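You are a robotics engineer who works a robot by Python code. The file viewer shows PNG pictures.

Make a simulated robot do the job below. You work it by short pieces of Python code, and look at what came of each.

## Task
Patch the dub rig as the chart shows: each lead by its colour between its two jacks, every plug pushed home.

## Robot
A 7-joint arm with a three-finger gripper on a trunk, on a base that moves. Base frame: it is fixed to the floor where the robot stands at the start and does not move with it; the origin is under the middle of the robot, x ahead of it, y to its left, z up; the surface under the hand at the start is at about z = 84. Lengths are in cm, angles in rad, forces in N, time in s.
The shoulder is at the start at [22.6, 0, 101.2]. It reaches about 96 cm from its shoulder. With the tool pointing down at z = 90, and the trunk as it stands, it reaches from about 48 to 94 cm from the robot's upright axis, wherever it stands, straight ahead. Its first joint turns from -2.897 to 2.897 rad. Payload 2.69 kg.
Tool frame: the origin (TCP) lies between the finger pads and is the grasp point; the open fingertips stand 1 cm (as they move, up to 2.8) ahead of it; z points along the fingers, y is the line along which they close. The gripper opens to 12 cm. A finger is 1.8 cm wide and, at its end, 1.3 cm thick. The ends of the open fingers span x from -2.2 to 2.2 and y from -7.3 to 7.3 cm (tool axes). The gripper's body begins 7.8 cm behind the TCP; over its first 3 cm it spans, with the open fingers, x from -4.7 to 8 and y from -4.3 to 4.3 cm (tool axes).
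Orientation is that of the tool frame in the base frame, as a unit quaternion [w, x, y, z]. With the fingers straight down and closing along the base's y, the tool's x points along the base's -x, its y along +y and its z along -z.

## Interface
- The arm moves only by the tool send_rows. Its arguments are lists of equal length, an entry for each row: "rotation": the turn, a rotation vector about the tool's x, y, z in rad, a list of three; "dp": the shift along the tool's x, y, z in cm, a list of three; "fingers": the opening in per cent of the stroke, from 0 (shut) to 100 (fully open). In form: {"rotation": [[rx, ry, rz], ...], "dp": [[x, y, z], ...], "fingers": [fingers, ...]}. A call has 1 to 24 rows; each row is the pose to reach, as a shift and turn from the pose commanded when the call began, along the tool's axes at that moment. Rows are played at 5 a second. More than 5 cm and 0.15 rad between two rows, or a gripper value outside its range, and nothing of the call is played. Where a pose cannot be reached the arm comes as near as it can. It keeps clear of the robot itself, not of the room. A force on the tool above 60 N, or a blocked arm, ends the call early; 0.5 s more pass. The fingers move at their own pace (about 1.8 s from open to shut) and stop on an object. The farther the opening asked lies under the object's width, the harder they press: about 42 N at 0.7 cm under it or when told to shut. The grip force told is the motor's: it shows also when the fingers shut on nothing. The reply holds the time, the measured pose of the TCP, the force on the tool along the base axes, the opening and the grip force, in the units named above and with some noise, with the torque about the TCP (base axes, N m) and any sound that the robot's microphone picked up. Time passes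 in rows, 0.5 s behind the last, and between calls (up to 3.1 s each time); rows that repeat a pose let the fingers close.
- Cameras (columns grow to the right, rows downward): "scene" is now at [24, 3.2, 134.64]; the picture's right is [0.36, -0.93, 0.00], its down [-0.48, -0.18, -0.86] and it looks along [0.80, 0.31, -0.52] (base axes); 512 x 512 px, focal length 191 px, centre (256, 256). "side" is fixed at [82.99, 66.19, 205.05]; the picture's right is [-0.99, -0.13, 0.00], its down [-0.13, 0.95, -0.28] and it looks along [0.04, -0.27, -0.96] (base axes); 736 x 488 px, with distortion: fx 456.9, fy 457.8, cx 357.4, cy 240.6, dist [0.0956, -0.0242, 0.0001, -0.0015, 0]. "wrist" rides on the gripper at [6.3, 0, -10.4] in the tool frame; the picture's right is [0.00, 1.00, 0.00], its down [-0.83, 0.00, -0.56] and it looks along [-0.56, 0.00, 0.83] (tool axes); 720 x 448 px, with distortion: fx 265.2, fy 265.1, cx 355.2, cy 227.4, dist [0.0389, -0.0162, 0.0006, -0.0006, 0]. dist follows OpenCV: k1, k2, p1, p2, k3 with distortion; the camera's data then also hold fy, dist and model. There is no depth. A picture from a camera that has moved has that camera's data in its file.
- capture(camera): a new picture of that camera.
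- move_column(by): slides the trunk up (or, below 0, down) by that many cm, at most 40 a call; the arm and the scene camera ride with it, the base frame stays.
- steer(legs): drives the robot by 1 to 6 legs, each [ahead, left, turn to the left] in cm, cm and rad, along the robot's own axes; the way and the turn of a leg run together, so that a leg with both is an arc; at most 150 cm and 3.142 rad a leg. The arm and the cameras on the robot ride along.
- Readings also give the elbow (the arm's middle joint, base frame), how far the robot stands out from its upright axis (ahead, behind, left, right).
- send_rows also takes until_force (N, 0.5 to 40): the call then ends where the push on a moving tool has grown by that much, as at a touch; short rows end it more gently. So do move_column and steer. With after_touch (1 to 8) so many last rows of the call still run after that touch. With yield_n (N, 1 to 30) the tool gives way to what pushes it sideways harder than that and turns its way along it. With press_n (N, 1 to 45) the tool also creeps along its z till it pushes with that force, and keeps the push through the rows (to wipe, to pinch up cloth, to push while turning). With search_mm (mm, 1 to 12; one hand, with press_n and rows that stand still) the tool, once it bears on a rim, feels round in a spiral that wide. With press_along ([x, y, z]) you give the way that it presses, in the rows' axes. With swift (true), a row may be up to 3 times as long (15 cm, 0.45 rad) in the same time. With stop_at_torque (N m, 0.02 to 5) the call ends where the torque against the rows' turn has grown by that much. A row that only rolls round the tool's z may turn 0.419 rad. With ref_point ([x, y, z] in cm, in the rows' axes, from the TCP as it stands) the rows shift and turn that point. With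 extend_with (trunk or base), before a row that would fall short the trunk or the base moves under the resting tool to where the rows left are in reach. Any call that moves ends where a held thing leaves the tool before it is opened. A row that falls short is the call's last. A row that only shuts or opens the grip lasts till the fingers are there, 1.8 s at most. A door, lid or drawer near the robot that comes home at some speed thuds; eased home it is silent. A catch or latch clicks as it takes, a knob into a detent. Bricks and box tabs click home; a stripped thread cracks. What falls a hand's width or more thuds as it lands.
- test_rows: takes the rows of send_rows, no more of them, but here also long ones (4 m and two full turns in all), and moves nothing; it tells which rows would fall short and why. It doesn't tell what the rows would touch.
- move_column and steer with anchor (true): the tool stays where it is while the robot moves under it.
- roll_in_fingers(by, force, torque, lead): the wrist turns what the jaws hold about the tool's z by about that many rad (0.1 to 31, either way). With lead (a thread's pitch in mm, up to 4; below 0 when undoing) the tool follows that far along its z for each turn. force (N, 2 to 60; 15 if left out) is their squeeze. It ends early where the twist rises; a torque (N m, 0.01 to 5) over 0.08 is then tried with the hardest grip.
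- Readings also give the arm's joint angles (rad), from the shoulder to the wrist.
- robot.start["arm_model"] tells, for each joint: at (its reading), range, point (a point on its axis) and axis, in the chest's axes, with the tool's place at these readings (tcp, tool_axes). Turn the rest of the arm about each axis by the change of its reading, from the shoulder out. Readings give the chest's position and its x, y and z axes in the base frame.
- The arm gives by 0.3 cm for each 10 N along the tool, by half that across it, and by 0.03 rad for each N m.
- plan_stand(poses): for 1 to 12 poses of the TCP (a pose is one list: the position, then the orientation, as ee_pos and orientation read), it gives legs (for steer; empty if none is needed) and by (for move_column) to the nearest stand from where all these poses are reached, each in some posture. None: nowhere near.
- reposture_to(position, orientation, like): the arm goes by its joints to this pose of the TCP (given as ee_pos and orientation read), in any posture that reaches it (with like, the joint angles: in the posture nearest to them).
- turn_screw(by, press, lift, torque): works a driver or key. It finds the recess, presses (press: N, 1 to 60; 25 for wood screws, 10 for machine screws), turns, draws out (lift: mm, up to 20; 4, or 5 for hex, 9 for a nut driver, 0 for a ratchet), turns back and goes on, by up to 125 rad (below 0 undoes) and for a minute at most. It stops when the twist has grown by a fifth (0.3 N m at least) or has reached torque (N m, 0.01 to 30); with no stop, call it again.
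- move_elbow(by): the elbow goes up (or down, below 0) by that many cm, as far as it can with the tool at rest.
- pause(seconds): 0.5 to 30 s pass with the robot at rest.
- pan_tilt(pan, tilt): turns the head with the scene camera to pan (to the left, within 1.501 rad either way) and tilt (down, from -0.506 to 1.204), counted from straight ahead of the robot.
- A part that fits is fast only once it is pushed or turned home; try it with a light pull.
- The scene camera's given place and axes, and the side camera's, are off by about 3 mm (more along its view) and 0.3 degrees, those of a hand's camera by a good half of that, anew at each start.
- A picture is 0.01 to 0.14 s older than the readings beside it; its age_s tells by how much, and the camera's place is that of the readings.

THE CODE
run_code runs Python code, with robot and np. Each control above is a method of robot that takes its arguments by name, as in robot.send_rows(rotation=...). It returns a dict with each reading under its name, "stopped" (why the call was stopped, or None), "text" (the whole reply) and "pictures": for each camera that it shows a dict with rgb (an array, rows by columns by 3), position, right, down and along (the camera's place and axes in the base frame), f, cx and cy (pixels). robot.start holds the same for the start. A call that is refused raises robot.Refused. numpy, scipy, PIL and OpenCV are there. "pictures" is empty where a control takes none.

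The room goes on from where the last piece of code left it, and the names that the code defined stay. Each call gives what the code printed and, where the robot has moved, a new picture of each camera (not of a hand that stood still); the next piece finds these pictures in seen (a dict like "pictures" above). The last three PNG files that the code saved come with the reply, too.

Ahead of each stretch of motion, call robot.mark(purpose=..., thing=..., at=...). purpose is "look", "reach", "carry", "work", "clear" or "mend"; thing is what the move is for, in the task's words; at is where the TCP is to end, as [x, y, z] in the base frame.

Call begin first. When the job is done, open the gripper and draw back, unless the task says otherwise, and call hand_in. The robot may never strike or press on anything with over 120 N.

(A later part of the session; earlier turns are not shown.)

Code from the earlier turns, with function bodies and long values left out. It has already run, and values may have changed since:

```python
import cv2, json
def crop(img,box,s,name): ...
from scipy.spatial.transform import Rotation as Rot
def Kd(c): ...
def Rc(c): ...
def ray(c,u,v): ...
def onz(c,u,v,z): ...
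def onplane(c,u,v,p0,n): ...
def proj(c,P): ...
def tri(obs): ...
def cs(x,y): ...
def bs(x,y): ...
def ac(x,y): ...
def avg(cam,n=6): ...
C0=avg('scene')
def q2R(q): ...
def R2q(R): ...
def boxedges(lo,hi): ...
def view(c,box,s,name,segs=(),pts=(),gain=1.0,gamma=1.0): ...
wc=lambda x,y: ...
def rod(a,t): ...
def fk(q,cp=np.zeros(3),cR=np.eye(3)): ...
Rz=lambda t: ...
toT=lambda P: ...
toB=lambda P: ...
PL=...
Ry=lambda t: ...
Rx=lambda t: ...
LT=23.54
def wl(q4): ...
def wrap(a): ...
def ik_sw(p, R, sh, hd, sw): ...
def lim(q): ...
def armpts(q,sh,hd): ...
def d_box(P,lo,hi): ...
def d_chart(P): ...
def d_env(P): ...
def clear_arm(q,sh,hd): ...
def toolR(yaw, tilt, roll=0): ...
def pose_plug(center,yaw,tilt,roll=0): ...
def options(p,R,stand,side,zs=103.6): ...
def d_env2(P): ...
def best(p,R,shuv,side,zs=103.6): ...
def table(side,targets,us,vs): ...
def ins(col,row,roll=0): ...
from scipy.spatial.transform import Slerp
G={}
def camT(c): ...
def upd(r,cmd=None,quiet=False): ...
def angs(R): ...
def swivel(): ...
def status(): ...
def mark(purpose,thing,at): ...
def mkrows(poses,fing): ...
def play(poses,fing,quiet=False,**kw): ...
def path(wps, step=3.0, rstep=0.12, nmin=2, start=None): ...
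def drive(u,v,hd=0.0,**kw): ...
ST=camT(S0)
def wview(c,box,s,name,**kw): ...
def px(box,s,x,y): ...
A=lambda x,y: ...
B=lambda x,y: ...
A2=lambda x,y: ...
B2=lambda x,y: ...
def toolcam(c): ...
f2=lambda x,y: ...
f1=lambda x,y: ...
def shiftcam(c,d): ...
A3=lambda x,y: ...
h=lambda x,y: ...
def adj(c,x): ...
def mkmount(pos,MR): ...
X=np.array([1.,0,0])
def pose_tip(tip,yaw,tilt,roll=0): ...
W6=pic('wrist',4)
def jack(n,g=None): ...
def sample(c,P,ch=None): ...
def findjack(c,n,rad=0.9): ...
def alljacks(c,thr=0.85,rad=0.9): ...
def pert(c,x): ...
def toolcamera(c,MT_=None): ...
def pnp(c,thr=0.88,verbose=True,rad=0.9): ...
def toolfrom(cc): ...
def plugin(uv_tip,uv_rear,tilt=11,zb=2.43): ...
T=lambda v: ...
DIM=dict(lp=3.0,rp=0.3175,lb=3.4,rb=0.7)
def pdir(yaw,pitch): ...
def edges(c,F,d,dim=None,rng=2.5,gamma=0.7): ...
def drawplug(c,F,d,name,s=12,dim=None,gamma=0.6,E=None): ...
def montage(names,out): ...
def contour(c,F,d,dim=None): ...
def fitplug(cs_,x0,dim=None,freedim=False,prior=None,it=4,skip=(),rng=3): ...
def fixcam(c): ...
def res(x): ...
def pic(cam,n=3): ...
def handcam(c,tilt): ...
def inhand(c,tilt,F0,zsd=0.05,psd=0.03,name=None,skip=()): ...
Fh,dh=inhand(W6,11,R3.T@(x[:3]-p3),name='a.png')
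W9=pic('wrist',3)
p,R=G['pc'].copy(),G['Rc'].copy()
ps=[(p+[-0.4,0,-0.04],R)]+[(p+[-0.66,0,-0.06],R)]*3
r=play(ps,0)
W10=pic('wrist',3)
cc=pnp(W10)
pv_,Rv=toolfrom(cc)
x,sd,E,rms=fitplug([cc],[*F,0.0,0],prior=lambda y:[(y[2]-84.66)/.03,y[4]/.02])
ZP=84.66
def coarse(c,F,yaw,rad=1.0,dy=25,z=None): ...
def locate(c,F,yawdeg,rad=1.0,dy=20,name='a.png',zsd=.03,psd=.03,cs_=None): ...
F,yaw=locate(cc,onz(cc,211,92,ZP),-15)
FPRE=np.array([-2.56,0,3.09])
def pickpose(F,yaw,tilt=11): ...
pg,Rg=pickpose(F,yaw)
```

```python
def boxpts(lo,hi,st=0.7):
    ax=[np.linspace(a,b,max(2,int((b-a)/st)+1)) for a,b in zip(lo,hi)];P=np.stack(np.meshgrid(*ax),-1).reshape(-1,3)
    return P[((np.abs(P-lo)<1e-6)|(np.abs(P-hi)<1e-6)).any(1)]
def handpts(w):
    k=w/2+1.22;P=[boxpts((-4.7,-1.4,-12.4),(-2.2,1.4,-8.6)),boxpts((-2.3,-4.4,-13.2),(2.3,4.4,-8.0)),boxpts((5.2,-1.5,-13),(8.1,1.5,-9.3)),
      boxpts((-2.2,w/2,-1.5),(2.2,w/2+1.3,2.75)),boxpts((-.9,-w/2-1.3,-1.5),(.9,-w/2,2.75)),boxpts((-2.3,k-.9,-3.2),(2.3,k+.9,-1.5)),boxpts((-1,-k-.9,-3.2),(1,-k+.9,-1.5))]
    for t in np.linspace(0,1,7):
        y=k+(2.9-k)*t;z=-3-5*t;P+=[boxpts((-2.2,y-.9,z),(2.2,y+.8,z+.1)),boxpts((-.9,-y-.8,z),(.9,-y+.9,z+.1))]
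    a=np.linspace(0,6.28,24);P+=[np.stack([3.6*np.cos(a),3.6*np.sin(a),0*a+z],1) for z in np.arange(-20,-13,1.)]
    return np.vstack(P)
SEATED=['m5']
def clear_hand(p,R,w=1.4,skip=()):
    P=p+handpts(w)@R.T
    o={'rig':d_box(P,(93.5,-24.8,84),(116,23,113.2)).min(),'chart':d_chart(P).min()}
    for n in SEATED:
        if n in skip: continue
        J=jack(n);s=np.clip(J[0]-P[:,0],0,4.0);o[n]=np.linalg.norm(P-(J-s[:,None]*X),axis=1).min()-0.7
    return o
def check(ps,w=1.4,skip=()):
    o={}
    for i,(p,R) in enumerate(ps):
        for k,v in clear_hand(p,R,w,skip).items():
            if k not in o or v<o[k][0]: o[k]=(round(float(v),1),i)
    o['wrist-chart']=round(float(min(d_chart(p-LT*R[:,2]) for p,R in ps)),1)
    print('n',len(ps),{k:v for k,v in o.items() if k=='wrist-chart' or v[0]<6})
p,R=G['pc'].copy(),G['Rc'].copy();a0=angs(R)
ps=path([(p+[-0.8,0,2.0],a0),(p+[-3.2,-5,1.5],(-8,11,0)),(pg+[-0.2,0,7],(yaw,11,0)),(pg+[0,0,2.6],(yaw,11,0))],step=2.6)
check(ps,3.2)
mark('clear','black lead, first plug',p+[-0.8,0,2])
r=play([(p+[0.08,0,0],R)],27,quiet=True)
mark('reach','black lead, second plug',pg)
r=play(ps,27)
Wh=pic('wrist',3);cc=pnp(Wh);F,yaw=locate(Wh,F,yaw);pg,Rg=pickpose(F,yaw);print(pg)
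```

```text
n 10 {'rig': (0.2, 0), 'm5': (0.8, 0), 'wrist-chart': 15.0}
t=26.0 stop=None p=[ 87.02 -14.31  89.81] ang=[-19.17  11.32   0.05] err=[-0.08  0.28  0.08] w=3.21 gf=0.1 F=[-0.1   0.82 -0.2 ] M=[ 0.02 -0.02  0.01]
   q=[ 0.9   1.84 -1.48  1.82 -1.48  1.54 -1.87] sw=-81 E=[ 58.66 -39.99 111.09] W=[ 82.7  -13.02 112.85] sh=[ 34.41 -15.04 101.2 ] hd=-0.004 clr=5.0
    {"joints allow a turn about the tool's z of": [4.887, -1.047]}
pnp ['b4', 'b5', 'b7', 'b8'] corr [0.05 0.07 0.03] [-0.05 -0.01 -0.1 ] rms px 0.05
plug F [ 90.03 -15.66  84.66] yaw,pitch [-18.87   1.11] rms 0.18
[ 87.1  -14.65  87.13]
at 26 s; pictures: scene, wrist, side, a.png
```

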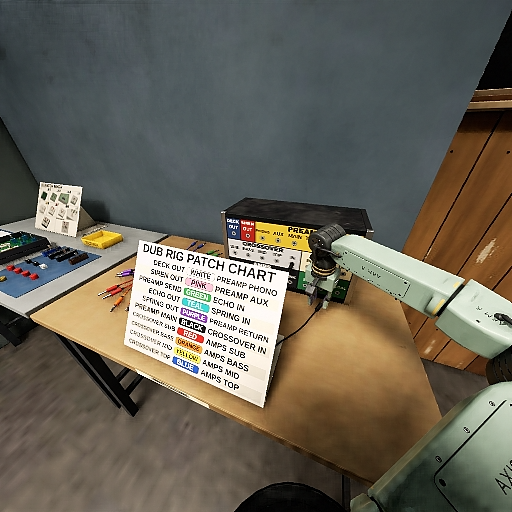

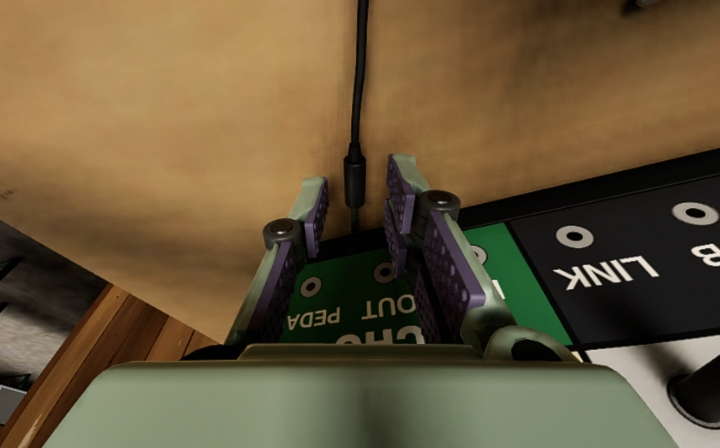

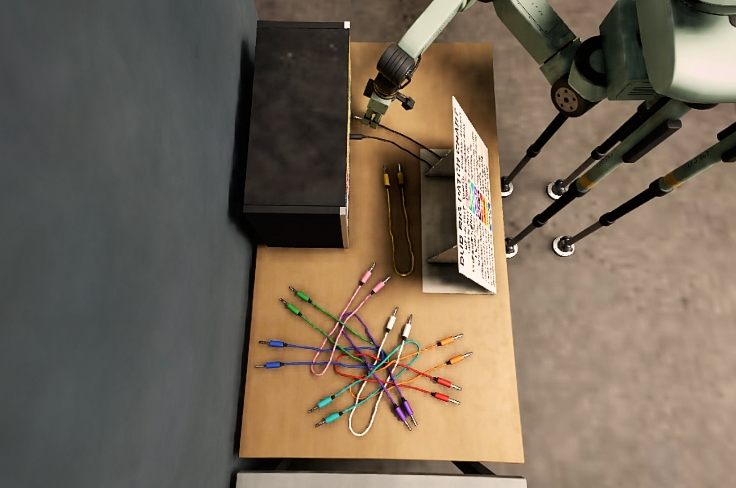

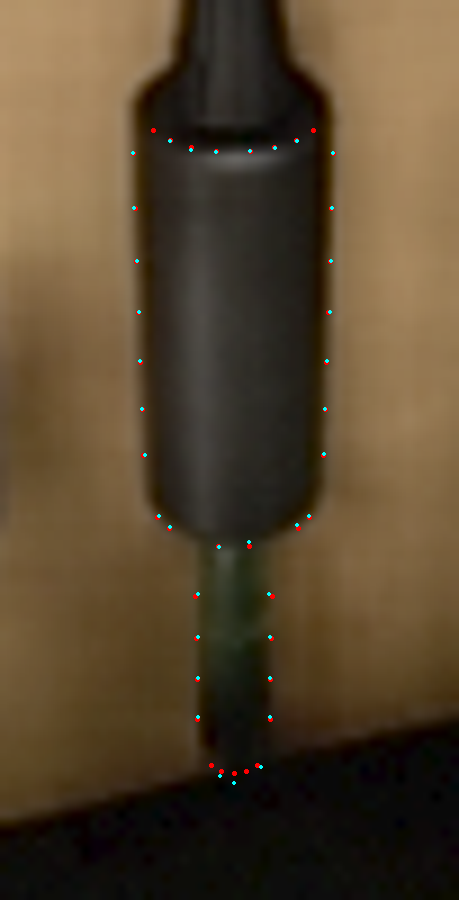

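```python
def grab(c,F,yaw,tilt=11,dg=0.0,fo=27,uf=3.0):
    pt,Rt=toolfrom(c);pg,Rg=pickpose(F,yaw,tilt);pg=pg-dg*pdir(np.radians(yaw),0);d=pg-pt
    p=G['pc'].copy();Rn=Rg@Rt.T@G['Rc'];H=-d[2];print('delta',d)
    zs=[z for z in (H-0.5*k for k in range(1,30)) if z>0.55]+[0.42,0.26,0.13,0.02,-0.08,-0.18,-0.28,-0.38]
    sl=Slerp([0,1],Rot.from_matrix([G['Rc'],Rn]))
    ps=[]
    for i,z in enumerate(zs):
        t=min(1,(i+1)/2);ps.append((p+[d[0]*t,d[1]*t,z-H],sl(t).as_matrix()))
    r=play(ps,fo,until_force=uf,quiet=True);print('touch' if r['stopped'] else 'NO TOUCH',G['p'],G['F'])
    if not r['stopped'] or abs(G['p'][2]-87.12)>0.3: status();return False
    return True
def shut():
    p,R=G['pc'].copy(),G['Rc'].copy()
    return play([(p+[0,0,-0.04],R),(p+[0,0,-0.10],R),(p+[0,0,-0.13],R)],0)
FH=np.array([-2.44,-0.03,2.88])
if grab(Wh,F,yaw):
    shut();Wg=pic('wrist',3);Fh,dh=inhand(Wg,11,FH,name='a.png')
print('reference:');_=inhand(W6,11,FH)
```

```text
delta [ 0.17 -0.19 -2.55]
touch [ 87.22 -14.76  87.24] [-0.04 -0.3   1.  ]
t=30.3 stop=None p=[ 87.26 -14.74  87.04] ang=[-19.65  11.12   0.25] err=[ 0.03  0.02 -0.07] w=1.44 gf=41.8 F=[0.42 0.15 3.  ] M=[ 0.01 -0.08  0.03]
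   q=[ 0.89  1.81 -1.52  1.83 -1.51  1.51 -1.85] sw=-81 E=[ 58.9  -40.12 109.82] W=[ 82.98 -13.13 110.14] sh=[ 34.32 -15.04 101.12] hd=-0.004 clr=4.7
    {"joints allow a turn about the tool's z of": [4.887, -1.047]}
in hand: F [-2.52 -0.05  2.93] yaw,pitch [-0.1  -0.48] dz -0.03 rms 0.39
reference:
in hand: F [-2.5  -0.03  2.89] yaw,pitch [-0.59 -0.41] dz -0.0 rms 0.36
at 30 s; pictures: scene, wrist, side, a.png
```

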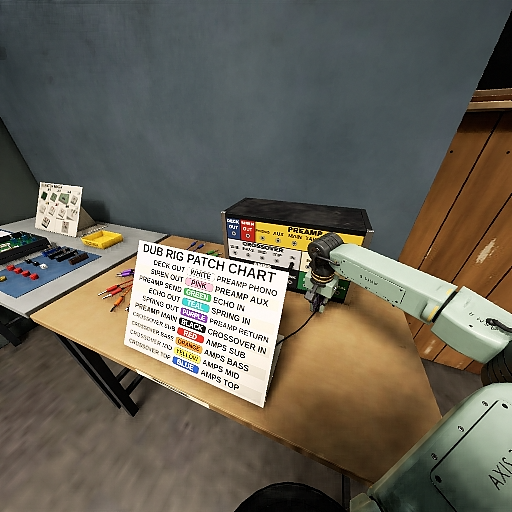

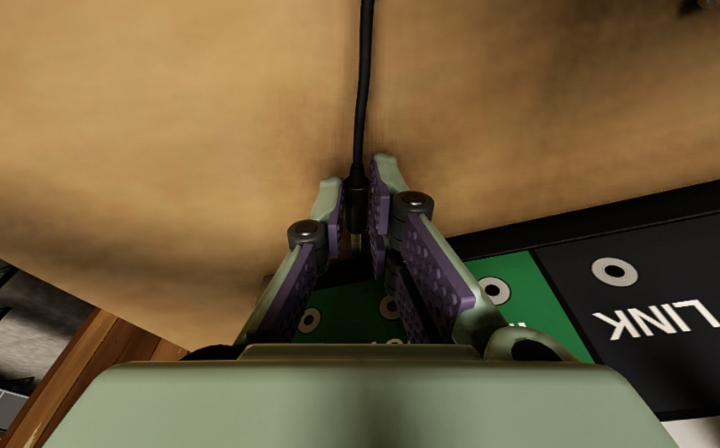

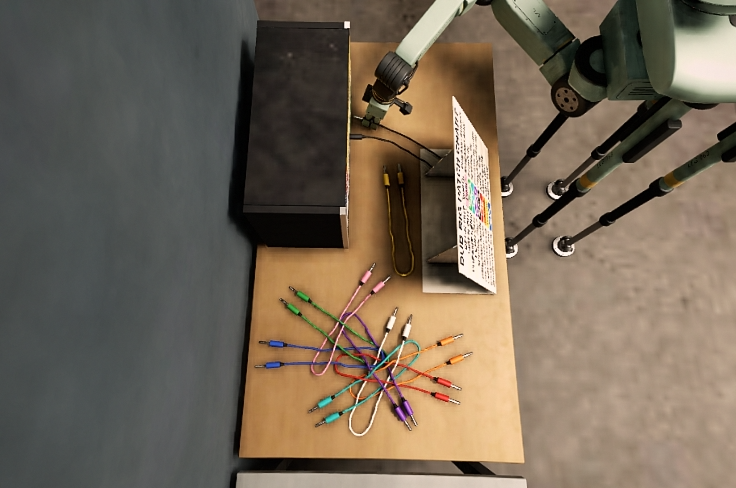

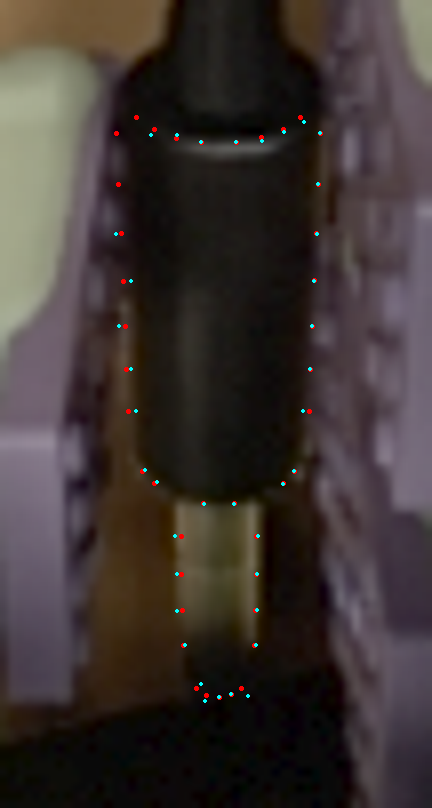

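```python
def apexpose(n,gap=1.3,roll=0,tilt=11,Fh_=None):
    R=toolR(0,np.radians(tilt),np.radians(roll));Fh_=FH if Fh_ is None else Fh_
    d=toolR(0,np.radians(11)).T@X
    return jack(n)-gap*X-R@(Fh_+DIM['lp']*d),R
def measure(n,name='a.png',F0=None,psd=0.03,skip=()):
    c=pic('wrist',4);cc=pnp(c);pv_,Rv=toolfrom(cc)
    Fh,dh=inhand(c,11,FH if F0 is None else F0,name=name,psd=psd,skip=skip)
    ap=pv_+Rv@(Fh+DIM['lp']*dh);d=Rv@dh;m=jack(n)-ap
    print('tool',pv_,angs(Rv),'jack-apex',m,'plug yaw,pitch',np.degrees([np.arctan2(d[1],d[0]),np.arcsin(d[2])]))
    G.update(m=m,d=d,Fh=Fh,dh=dh,ap=ap,pv=pv_,Rv=Rv,cc=cc);return m
pt,Rt=apexpose('t5');p=G['pc'].copy();a0=angs(G['Rc'])
ps=path([(p+[-0.7,0.2,2.5],a0),(np.array([85.0,-11,100]),(-8,11,0)),(pt+[-0.8,-1.5,-0.3],(0,11,0)),(pt,(0,11,0))],step=2.8)
check(ps)
mark('carry','black lead, second plug to PREAMP MAIN',pt)
r=play(ps,0)
m=measure('t5')
```

```text
n 11 {'rig': (3.3, 0), 'chart': (5.7, 5), 'm5': (5.1, 6), 'wrist-chart': 14.4}
t=33.1 stop=None p=[ 86.29  -3.46 107.19] ang=[ 0.1  11.05 -0.02] err=[-0.05 -0.07 -0.05] w=1.44 gf=41.1 F=[ 0.55 -0.47 -0.7 ] M=[-0.02  0.01 -0.01]
   q=[ 0.64  2.05 -1.27  1.53 -1.25  1.75 -2.15] sw=-81 E=[ 61.65 -31.14 118.54] W=[ 81.76  -3.44 130.25] sh=[ 34.34 -15.05 101.11] hd=-0.004 clr=12.3
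    {"joints allow a turn about the tool's z of": [5.061, -0.873]}
pnp ['b1', 'b2', 'b3', 'b4', 'b6', 'b7', 'b8', 'm1', 'm2', 'm3', 'm6', 'm7', 'm8', 't1', 't2', 't3', 't7', 't8'] corr [-0.09  0.02 -0.1 ] [-0.03 -0.23 -0.13] rms px 0.06
in hand: F [-2.51 -0.06  2.92] yaw,pitch [-1.27 -0.56] dz -0.03 rms 0.42
tool [ 86.2   -3.33 107.13] [ 0.48 11.2  -0.16] jack-apex [ 1.36 -0.02  0.14] plug yaw,pitch [-0.79 -0.37]
at 34 s; pictures: scene, wrist, side, a.png
```

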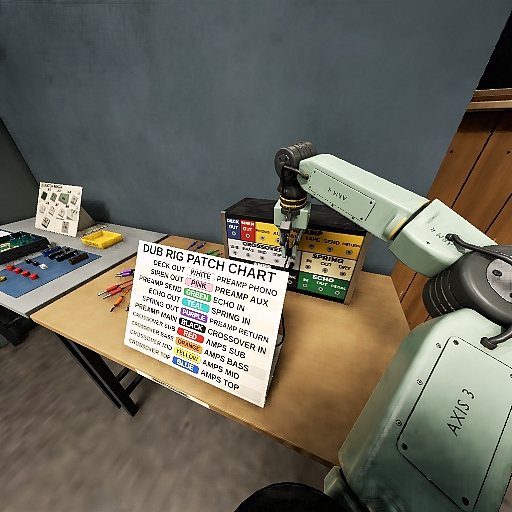

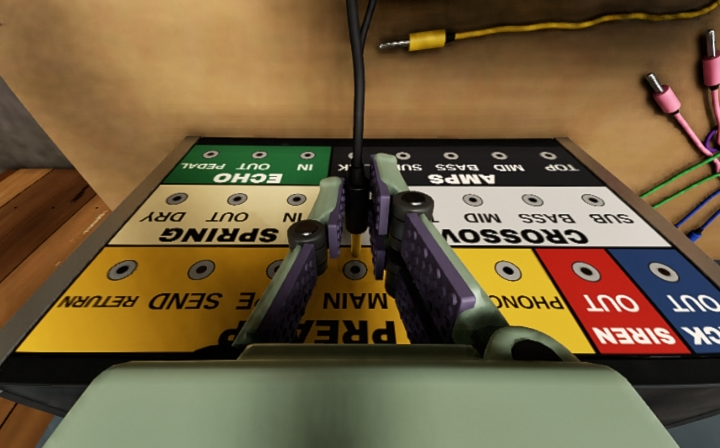

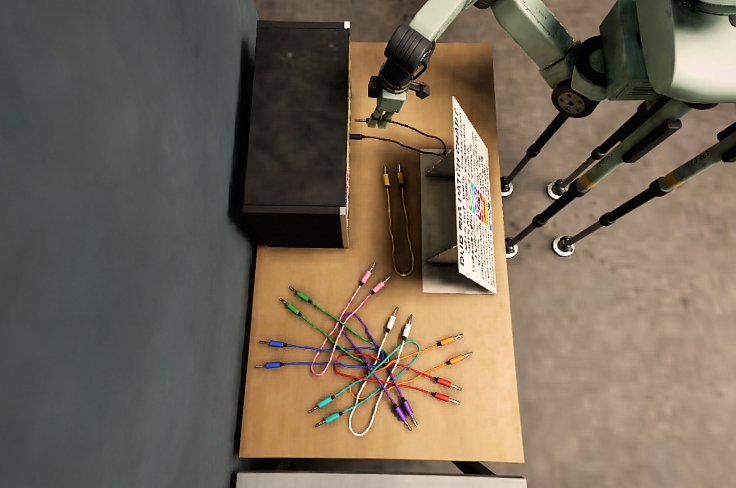

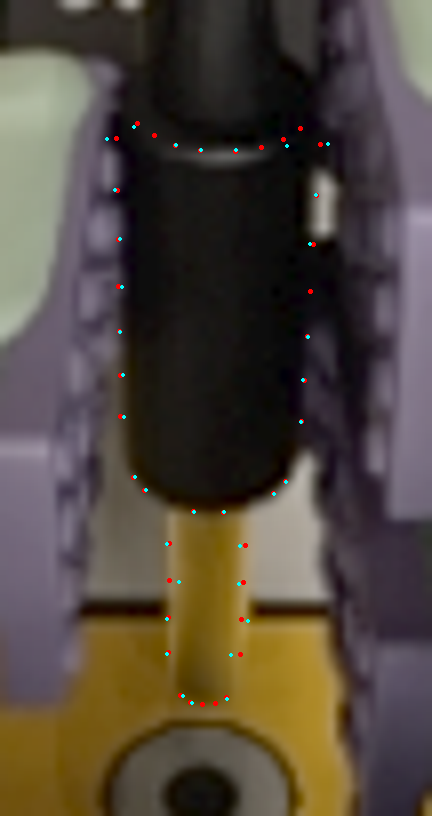

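```python
def enter(depth=1.4,uf=5.0,dz=-0.03):
    p,R=G['pc'].copy(),G['Rc'].copy();m=G['m']+[0,0,dz];gap=m[0];lat=np.array([0,m[1],m[2]])
    pre=[(p+[gap*.3,0,0]+lat*.7,R),(p+[gap-.55,0,0]+lat,R)] if gap>0.8 else [(p+lat,R)]
    xs=np.r_[[-.3,-.1,.08,.26,.46],np.arange(.75,depth+.01,.325)]
    r=play(pre+[(p+[gap+x,0,0]+lat,R) for x in xs],0,until_force=uf,quiet=True)
    G['home']=p+[gap+3.0,0,0]+lat;G['p_home']=G['pread']+[gap+3.0,0,0]+lat
    dep=3.0-(G['p_home'][0]-G['p'][0]);print('enter: stopped',r['stopped'],'depth',round(dep,2),'F',G['F'],'M',G['M'],r.get('heard'));return dep
def home(over=0.42):
    p,R=G['pc'].copy(),G['Rc'].copy();rem=G['p_home'][0]-G['p'][0]
    n=int(np.ceil((rem+over)/0.3));r=play([(p+[(rem+over)*k/n,0,0],R) for k in range(1,n+1)],0,until_force=24.0,quiet=True)
    short=G['p_home'][0]-G['p'][0];print('home: stopped',r['stopped'],'short',round(short,2),'F',G['F'],'M',G['M'],'heard',r.get('heard'))
    return r.get('heard'),short
def tug():
    p,R=G['pc'].copy(),G['Rc'].copy();u0=G['p'][0];b=max(0,-G['F'][0])/30+0.12
    r=play([(p+[-b*.7,0,0],R),(p+[-b,0,0],R),(p+[-b,0,0],R)],0,quiet=True);print('tug: F',G['F'],'mean',r.get('mean force'),'moved',round(G['p'][0]-u0,2),r.get('heard'))
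def seatview(n,name='a.png'):
    c=pic('wrist',3);cc=pnp(c,verbose=False);pv_,Rv=toolfrom(cc);Fh,dh=inhand(c,11,G['Fh'],skip=('ps','tip'),psd=0.01)
    print('barrel front - jack',pv_+Rv@Fh-jack(n));view(c,(320,170,395,270),8,name,gamma=0.55)
G['pread']=G['p'].copy()
mark('work','black lead, second plug into PREAMP MAIN',G['pc']+[4.3,0,0])
if enter()>1.0:
    h_,sh_=home()
    if h_: tug()
seatview('t5')
```

```text
enter: stopped None depth 1.44 F [-3.84 -0.14 -0.3 ] M [ 0.03  0.1  -0.01] None
home: stopped None short -0.05 F [-11.77  -1.61  -0.9 ] M [-0.05  0.31 -0.11] heard snap
tug: F [ 1.22  0.96 -0.7 ] mean None moved -0.1 None
in hand: F [-2.79  0.02  2.96] yaw,pitch [0.6  2.82] dz 0.02 rms 0.48
barrel front - jack [0.32 0.07 0.04]
at 39 s; pictures: scene, wrist, side, a.png
```

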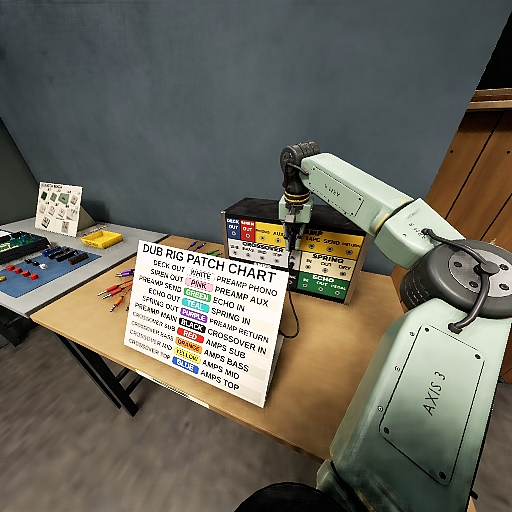

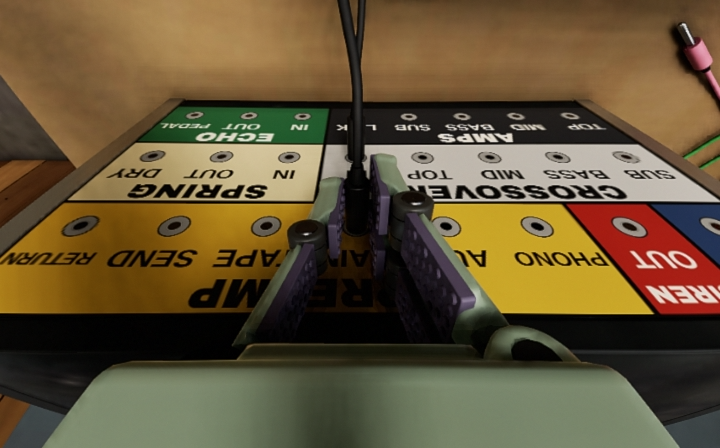

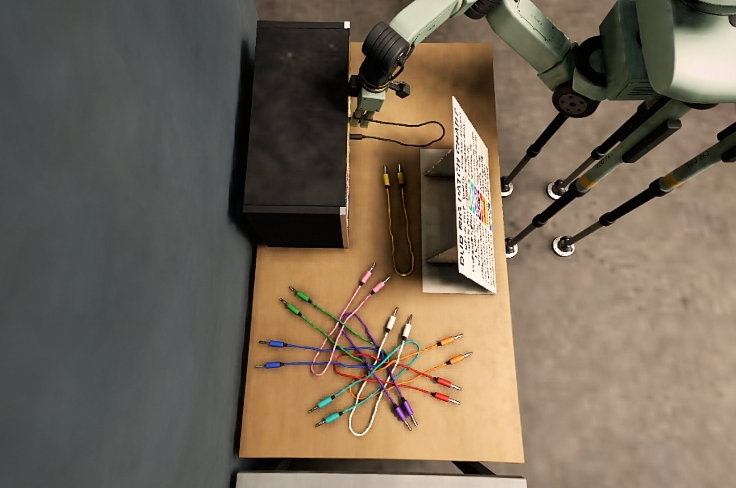

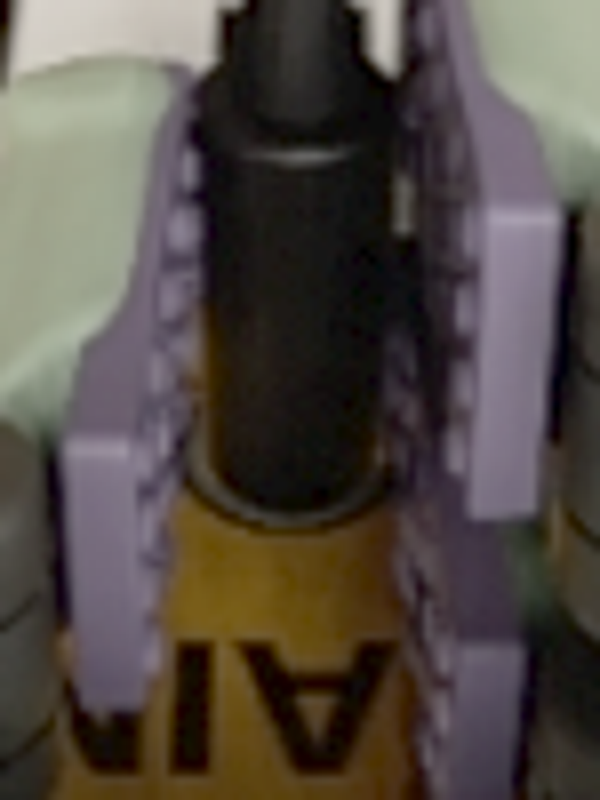

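```python
SEATED.append('t5')
C0T=camT(C0)
for n,uv in dict(legL=(149,416),legN=(133,409),legR=(358,489)).items(): print(n,onz(C0T,*uv,0))
view(C0T,(0,280,512,512),2.6,'a.png',gamma=0.6)
Sx=pic('side',8)
for k,(x1,y1,x2,y2) in PL.items():
    if k[:-1] in('green','teal','purple'):
        A_=onz(ST,*bs(x1,y1),ZP);B_=onz(ST,*bs(x2,y2),ZP);d=(A_-B_)/np.linalg.norm(A_-B_);F=(A_+B_)/2+0.7*d;y=np.degrees(np.arctan2(d[1],d[0]));print(k,F,round(y))
        p,R=pickpose(F,y)
        for stand in [(18,70,0),(18,76,0),(20,80,0),(22,76,0)]:
            o=options(p,R,stand,-1,101.2);print('    ',stand,[(a,round(float(c),1),round(float(q[6]),2)) for a,c,q in o if a in(-70,-85,-100)])
view(Sx,(300,320,440,440),9,'b.png',gamma=0.9)
```

```text
legL [53.82 70.77  0.  ]
legN [54.37 82.22  0.  ]
legR [ 54.01 -39.68   0.  ]
green1 [106.34  35.84  84.66] -34
     (18, 70, 0) [(-70, 2.3, -2.56), (-85, 1.6, -2.54), (-100, 1.6, -2.55)]
     (18, 76, 0) [(-70, 8.3, -2.76), (-85, 8.1, -2.74), (-100, 8.4, -2.75)]
     (20, 80, 0) [(-70, 10.9, -2.85), (-85, 10.8, -2.84), (-100, 11.1, -2.84)]
     (22, 76, 0) [(-70, 5.2, -2.65), (-85, 4.6, -2.63), (-100, 4.7, -2.64)]
green2 [108.83  39.06  84.66] -37
     (18, 70, 0) [(-70, 5.0, -2.48), (-85, 4.2, -2.47), (-100, 4.3, -2.48)]
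     (18, 76, 0) [(-70, 9.8, -2.68), (-85, 9.8, -2.67), (-100, 9.8, -2.68)]
     (20, 80, 0) [(-70, 9.8, -2.76), (-85, 9.8, -2.75), (-100, 9.8, -2.76)]
     (22, 76, 0) [(-70, 7.4, -2.55), (-85, 6.7, -2.53), (-100, 6.8, -2.55)]
purple1 [77.12 65.05 84.66] 118
     (18, 70, 0) [(-70, 7.7, 1.72), (-85, 4.6, 1.83), (-100, 1.4, 1.9)]
     (18, 76, 0) [(-70, 11.2, 1.56), (-85, 8.6, 1.66), (-100, 6.0, 1.74)]
     (20, 80, 0) [(-70, 12.9, 1.46), (-85, 11.0, 1.56), (-100, 8.8, 1.64)]
     (22, 76, 0) [(-70, 11.0, 1.57), (-85, 8.2, 1.68), (-100, 5.2, 1.77)]
purple2 [78.71 66.23 84.66] 124
     (18, 70, 0) [(-70, 7.2, 1.65), (-85, 3.7, 1.76), (-100, 0.3, 1.83)]
     (18, 76, 0) [(-70, 11.0, 1.5), (-85, 8.0, 1.6), (-100, 5.1, 1.67)]
     (20, 80, 0) [(-70, 12.9, 1.41), (-85, 10.6, 1.51), (-100, 8.0, 1.58)]
     (22, 76, 0) [(-70, 10.5, 1.52), (-85, 7.3, 1.63), (-100, 4.0, 1.71)]
teal1 [99.63 63.37 84.66] 30
     (18, 70, 0) [(-70, 5.0, -3.09), (-85, 1.7, -3.04), (-100, 0.1, -3.03)]
     (18, 76, 0) [(-70, 9.2, 3.05), (-85, 6.4, 3.1), (-100, 4.8, 3.12)]
     (20, 80, 0) [(-70, 11.3, 2.97), (-85, 8.8, 3.03), (-100, 7.2, 3.05)]
     (22, 76, 0) [(-70, 7.8, 3.1), (-85, 4.6, -3.13), (-100, 2.8, -3.11)]
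teal2 [97.71 66.76 84.66] 25
     (18, 70, 0) [(-70, 5.6, -2.88), (-85, 1.8, -2.84), (-100, 0.3, -2.83)]
     (18, 76, 0) [(-70, 9.9, -3.03), (-85, 6.5, -2.98), (-100, 4.7, -2.96)]
     (20, 80, 0) [(-70, 12.2, -3.1), (-85, 8.9, -3.05), (-100, 7.0, -3.03)]
     (22, 76, 0) [(-70, 8.5, -2.97), (-85, 4.7, -2.92), (-100, 2.8, -2.91)]
at 39 s; pictures: a.png, b.png
```

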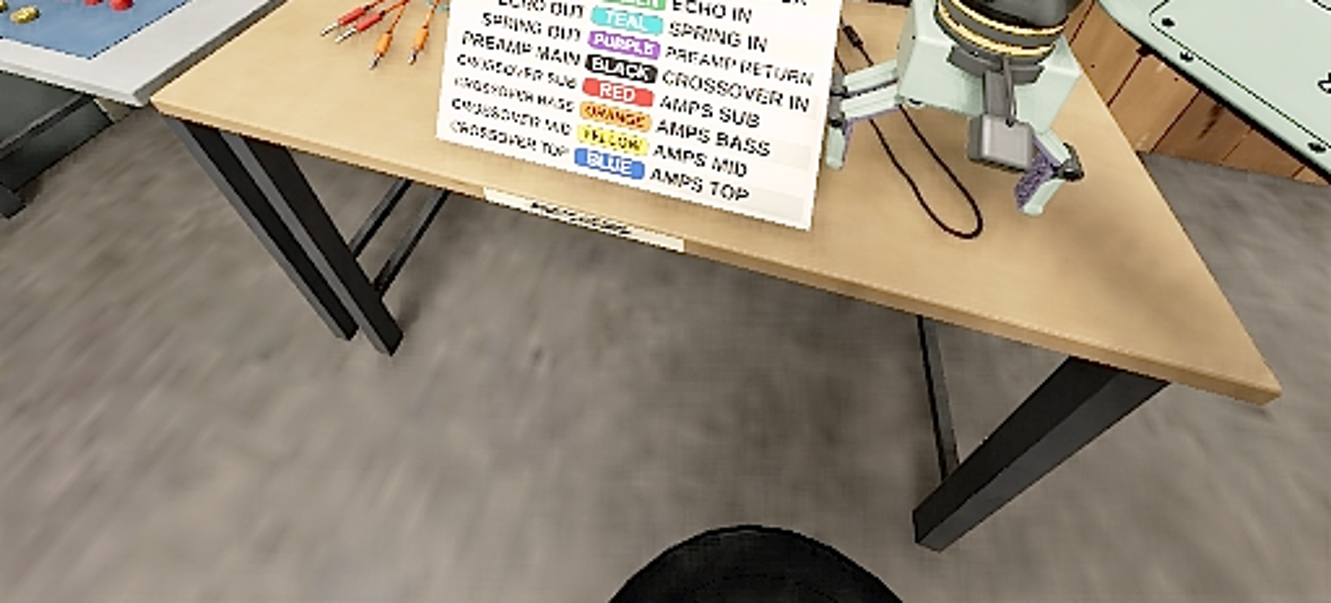

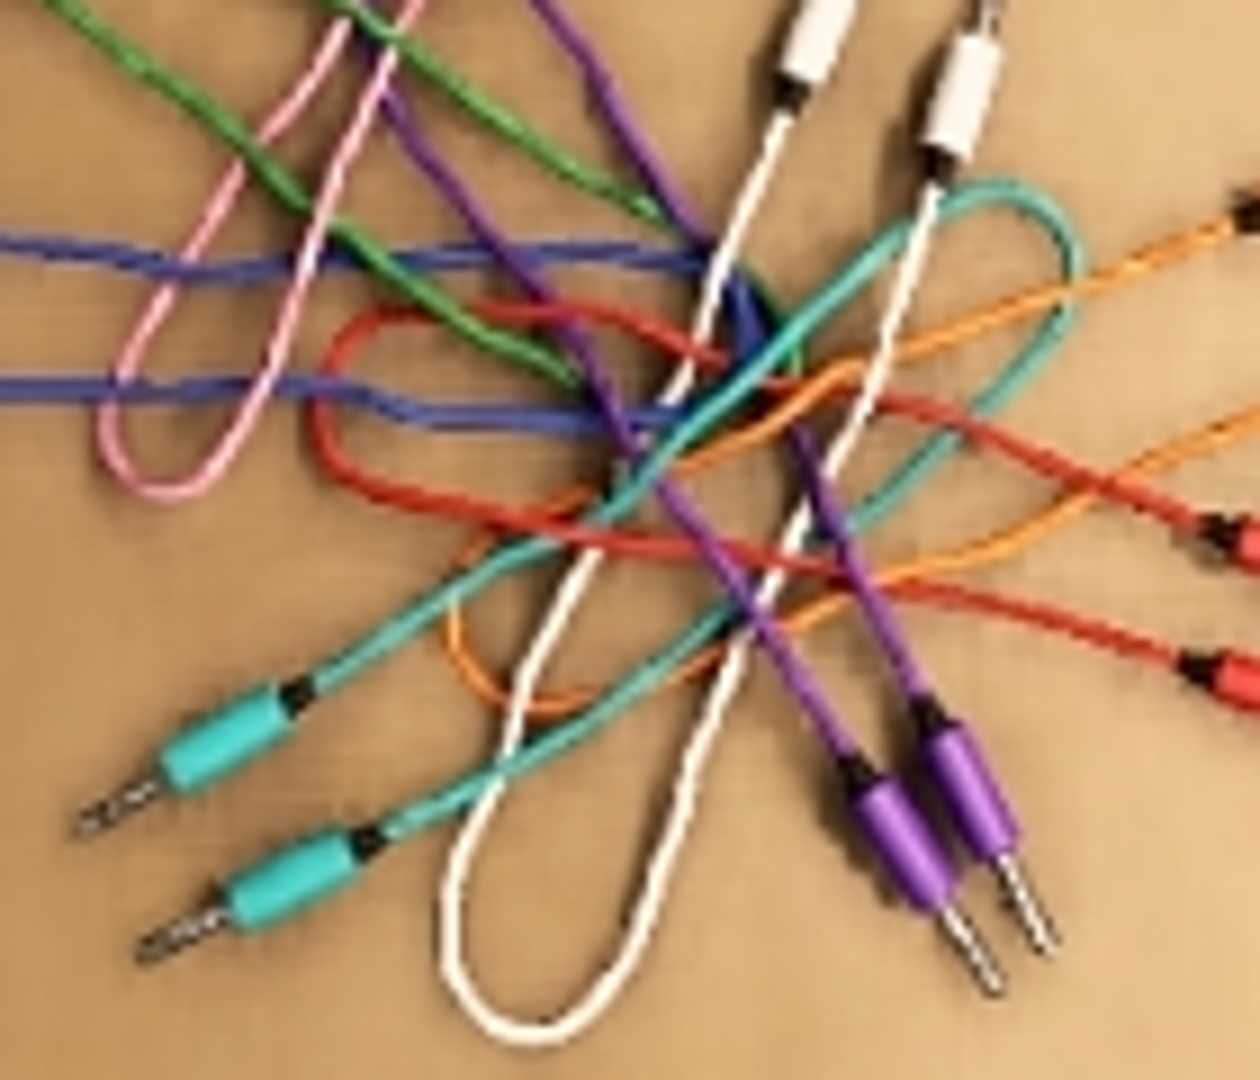

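```python
def predict(ps,sh=None,hd=None,q=None,verbose=True):
    sh=G['sh'] if sh is None else sh;hd=G['hd'] if hd is None else hd;q=G['q'].copy() if q is None else q;out=[]
    E,W,_,_=armpts(q,sh,hd);A=W-sh;A/=np.linalg.norm(A);up=np.array([0,0,1.])-A*A[2];up/=np.linalg.norm(up);sw=np.arctan2((E-sh)@np.cross(up,A),(E-sh)@up)
    for p,R in ps:
        c=[(np.sum((x-q)**2),x,s) for s in sw+np.radians(np.arange(-24,25,1.5)) for x in ik_sw(p,R,sh,hd,s) if lim(x)>0.02]
        if not c: print('predict: no ik at',p);break
        _,q,sw=min(c,key=lambda t:t[0]);out.append((q,sw,clear_arm(q,sh,hd)))
    if verbose and out: print('pred q_end',out[-1][0],'sw',[round(np.degrees(o[1])) for o in out[::max(1,len(out)//6)]],round(np.degrees(out[-1][1])),'min clr',round(min(o[2] for o in out),1),'min lim',round(min(lim(o[0]) for o in out),2))
    return out
def test(ps,f=0):
    for i in range(0,len(ps),24):
        t=robot.test_rows(**mkrows(ps[:24] if i==0 else ps[::int(np.ceil(len(ps)/23))]+[ps[-1]],[f]*(min(24,len(ps)) if i==0 else len(ps[::int(np.ceil(len(ps)/23))])+1)))['text'];print(t)
        if i>0: break
def driveclear(q,b0,b1,hd=0):
    o=[]
    for t in np.linspace(0,1,25):
        b=np.array(b0)*(1-t)+np.array(b1)*t;sh=np.array([b[0]+22.6*np.cos(hd),b[1]+22.6*np.sin(hd),G['sh'][2]]);E,W,R,p=armpts(q,sh,hd);h=clear_hand(p,R,3.2)
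        o.append((clear_arm(q,sh,hd),min(h.values())))
    print('drive clearance arm/hand',np.min(o,0))
p=G['pc'].copy();a0=angs(G['Rc'])
ps=path([(p+[-1.0,0,2.2],a0),(np.array([83,-14,117]),(-12,14,0)),(np.array([72,-38,119]),(-35,20,0))],step=3.5)
check(ps,3.2);o=predict(ps);test(ps,27);driveclear(o[-1][0],G['base'],(18,76));print(armpts(o[-1][0],G['sh'],G['hd'])[:2])
```

```text
n 15 {'rig': (0.8, 0), 't5': (1.1, 0), 'wrist-chart': 26.3}
pred q_end [ 1.49  2.04 -0.84  1.66 -1.27  1.99 -2.16] sw [-82, -82, -84, -87, -90, -91, -93, -96] -96 min clr 12.6 min lim 0.02
would fall short: row 12, 13, 14, 15 (row 12: the arm would meet the robot's body; short by 0.9 cm and 0.017 rad; another posture of the arm reaches the last pose; with extend_with the robot looks for a place from which the rows are in reach)
drive clearance arm/hand [13.77  6.21]
(array([ 39.25, -45.83, 119.45]), array([ 65.4 , -33.38, 141.12]))
at 39 s; pictures: scene, wrist, side
```

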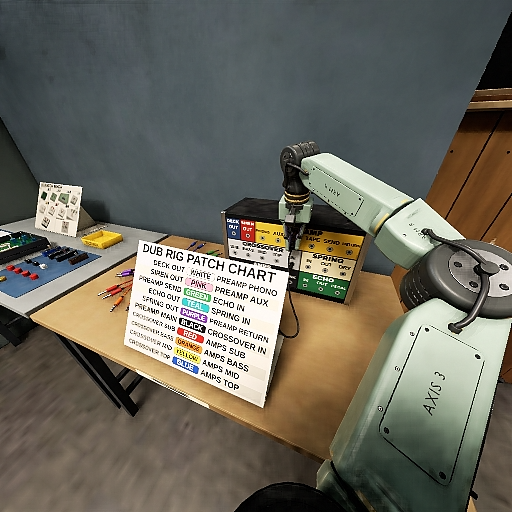

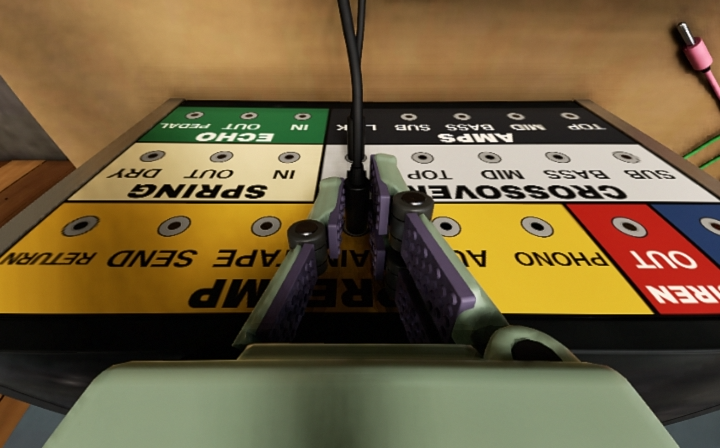

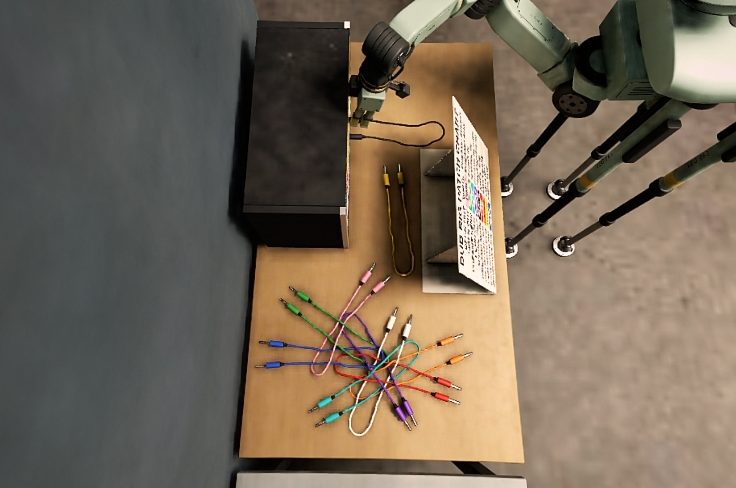

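```python
ps=path([(p+[-1.0,0,2.2],a0),(np.array([84,-11,116]),(-12,15,0)),(np.array([76,-27,118.5]),(-33,22,0))],step=3.5)
check(ps,3.2);o=predict(ps);test(ps,27);driveclear(o[-1][0],G['base'],(18,76));print(armpts(o[-1][0],G['sh'],G['hd'])[:2])
# high lift candidates, expressed relative to the present stand
off=np.r_[G['base']-np.array([18,76]),0]
for tgt,a in [((84,52,145),(-35,85,0)),((84,52,152),(-35,100,0)),((88,55,150),(-30,90,0)),((82,58,140),(-25,70,0)),((84,55,158),(-25,110,0))]:
    q=path([(np.array([90,50,118])+off,(-35,35,0)),(np.array(tgt)+off,a)],step=9,rstep=.3);print(tgt,a,len(q));print(robot.test_rows(**mkrows(q,[0]*len(q)))['text']);predict(path([(np.array([90,50,118])+off,(-35,35,0)),(np.array(tgt)+off,a)]))
```

```text
n 11 {'rig': (0.8, 0), 't5': (1.1, 0), 'wrist-chart': 26.4}
pred q_end [ 1.26  2.1  -0.88  1.71 -1.27  1.97 -1.92] sw [-82, -82, -82, -82, -84, -84, -85, -87, -88, -88, -88] -88 min clr 12.6 min lim 0.02
every row is in reach
drive clearance arm/hand [13.77  8.28]
(array([ 45.9 , -42.84, 121.18]), array([ 68.6 , -22.2 , 140.33]))
(84, 52, 145) (-35, 85, 0) 10
every row is in reach
pred q_end [ 1.49  2.14 -0.63  1.7  -2.1   1.52 -2.24] sw [-82, -82, -82, -82, -85, -90, -96] -96 min clr 12.6 min lim 0.02
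(84, 52, 152) (-35, 100, 0) 10
every row is in reach
pred q_end [ 1.46  2.14 -0.62  1.66 -2.31  1.36 -2.24] sw [-82, -82, -82, -82, -85, -90, -96] -97 min clr 12.6 min lim 0.02
(88, 55, 150) (-30, 90, 0) 10
every row is in reach
pred q_end [ 1.26  2.14 -0.62  1.54 -2.25  1.49 -2.35] sw [-82, -82, -82, -82, -85, -93, -100] -103 min clr 12.6 min lim 0.02
(82, 58, 140) (-25, 70, 0) 9
every row is in reach
pred q_end [ 1.49  2.14 -0.54  1.72 -1.77  1.64 -2.27] sw [-82, -82, -82, -82, -85, -93] -97 min clr 12.6 min lim 0.02
(84, 55, 158) (-25, 110, 0) 11
every row is in reach
pred q_end [ 1.43  2.14 -0.57  1.6  -2.33  1.13 -2.27] sw [-82, -82, -82, -82, -85, -90, -97, -103] -103 min clr 12.6 min lim 0.02
at 39 s; pictures: scene, wrist, side
```

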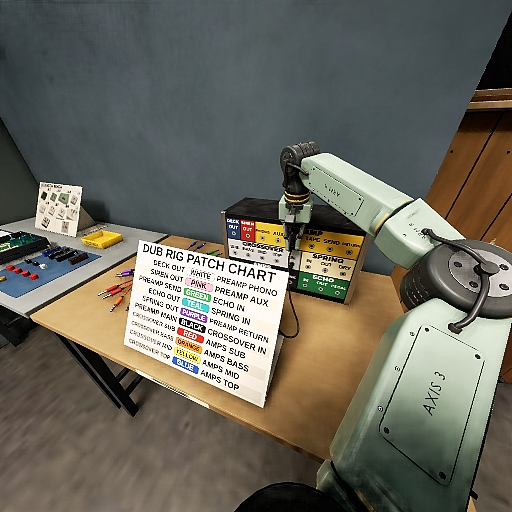

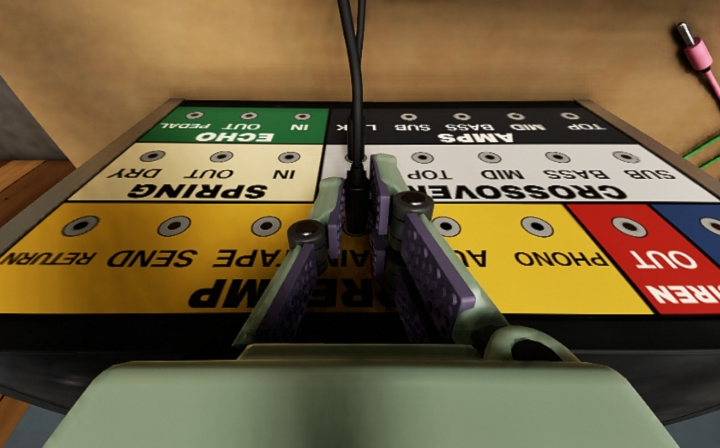

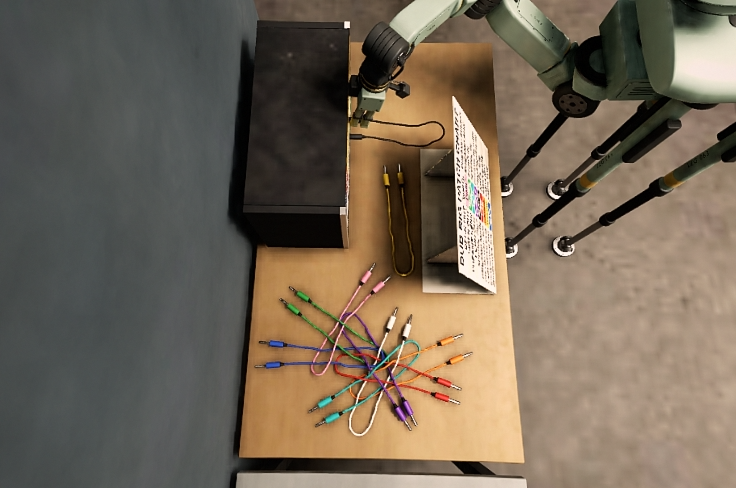

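```python
mark('clear','black lead, second plug',(76,-27,118.5))
r=play([(G['pc'].copy(),G['Rc'].copy())],27,quiet=True)
r=play(ps,27)
driveclear(G['q'],G['base'],(18,76))
mark('reach','green lead',(82,64,118.5))
r=drive(18,76,0)
Wa=pic('wrist',5)
wview(Wa,(0,0,720,448),2,'a.png')
```

```text
t=42.6 stop=None p=[ 76.14 -27.11 118.47] ang=[-32.85  21.89  -0.57] err=[ 0.14 -0.11 -0.03] w=3.24 gf=0.2 F=[ 0.5  -0.06  0.4 ] M=[-0.01 -0.04 -0.01]
   q=[ 1.24  2.06 -0.85  1.71 -1.3   2.   -1.91] sw=-92 E=[ 46.73 -43.19 120.14] W=[ 68.42 -22.42 140.31] sh=[ 34.35 -15.05 101.08] hd=-0.004 clr=17.5
    {"joints allow a turn about the tool's z of": [0.175, -1.047]}
drive clearance arm/hand [12.95  8.22]
t=49.9 stop=None p=[ 82.39  65.83 118.51] ang=[-32.43  22.05  -0.28] err=[0. 0. 0.] w=3.24 gf=0.0 F=[-0.39  0.15 -0.9 ] M=[-0.03  0.03  0.05]
   q=[ 1.24  2.06 -0.85  1.72 -1.3   2.   -1.91] sw=-92 E=[ 53.16  49.45 120.18] W=[ 74.78  70.38 140.26] sh=[ 40.64  77.53 101.12] hd=0.001 clr=13.8
at 50 s; pictures: scene, wrist, side, a.png
```

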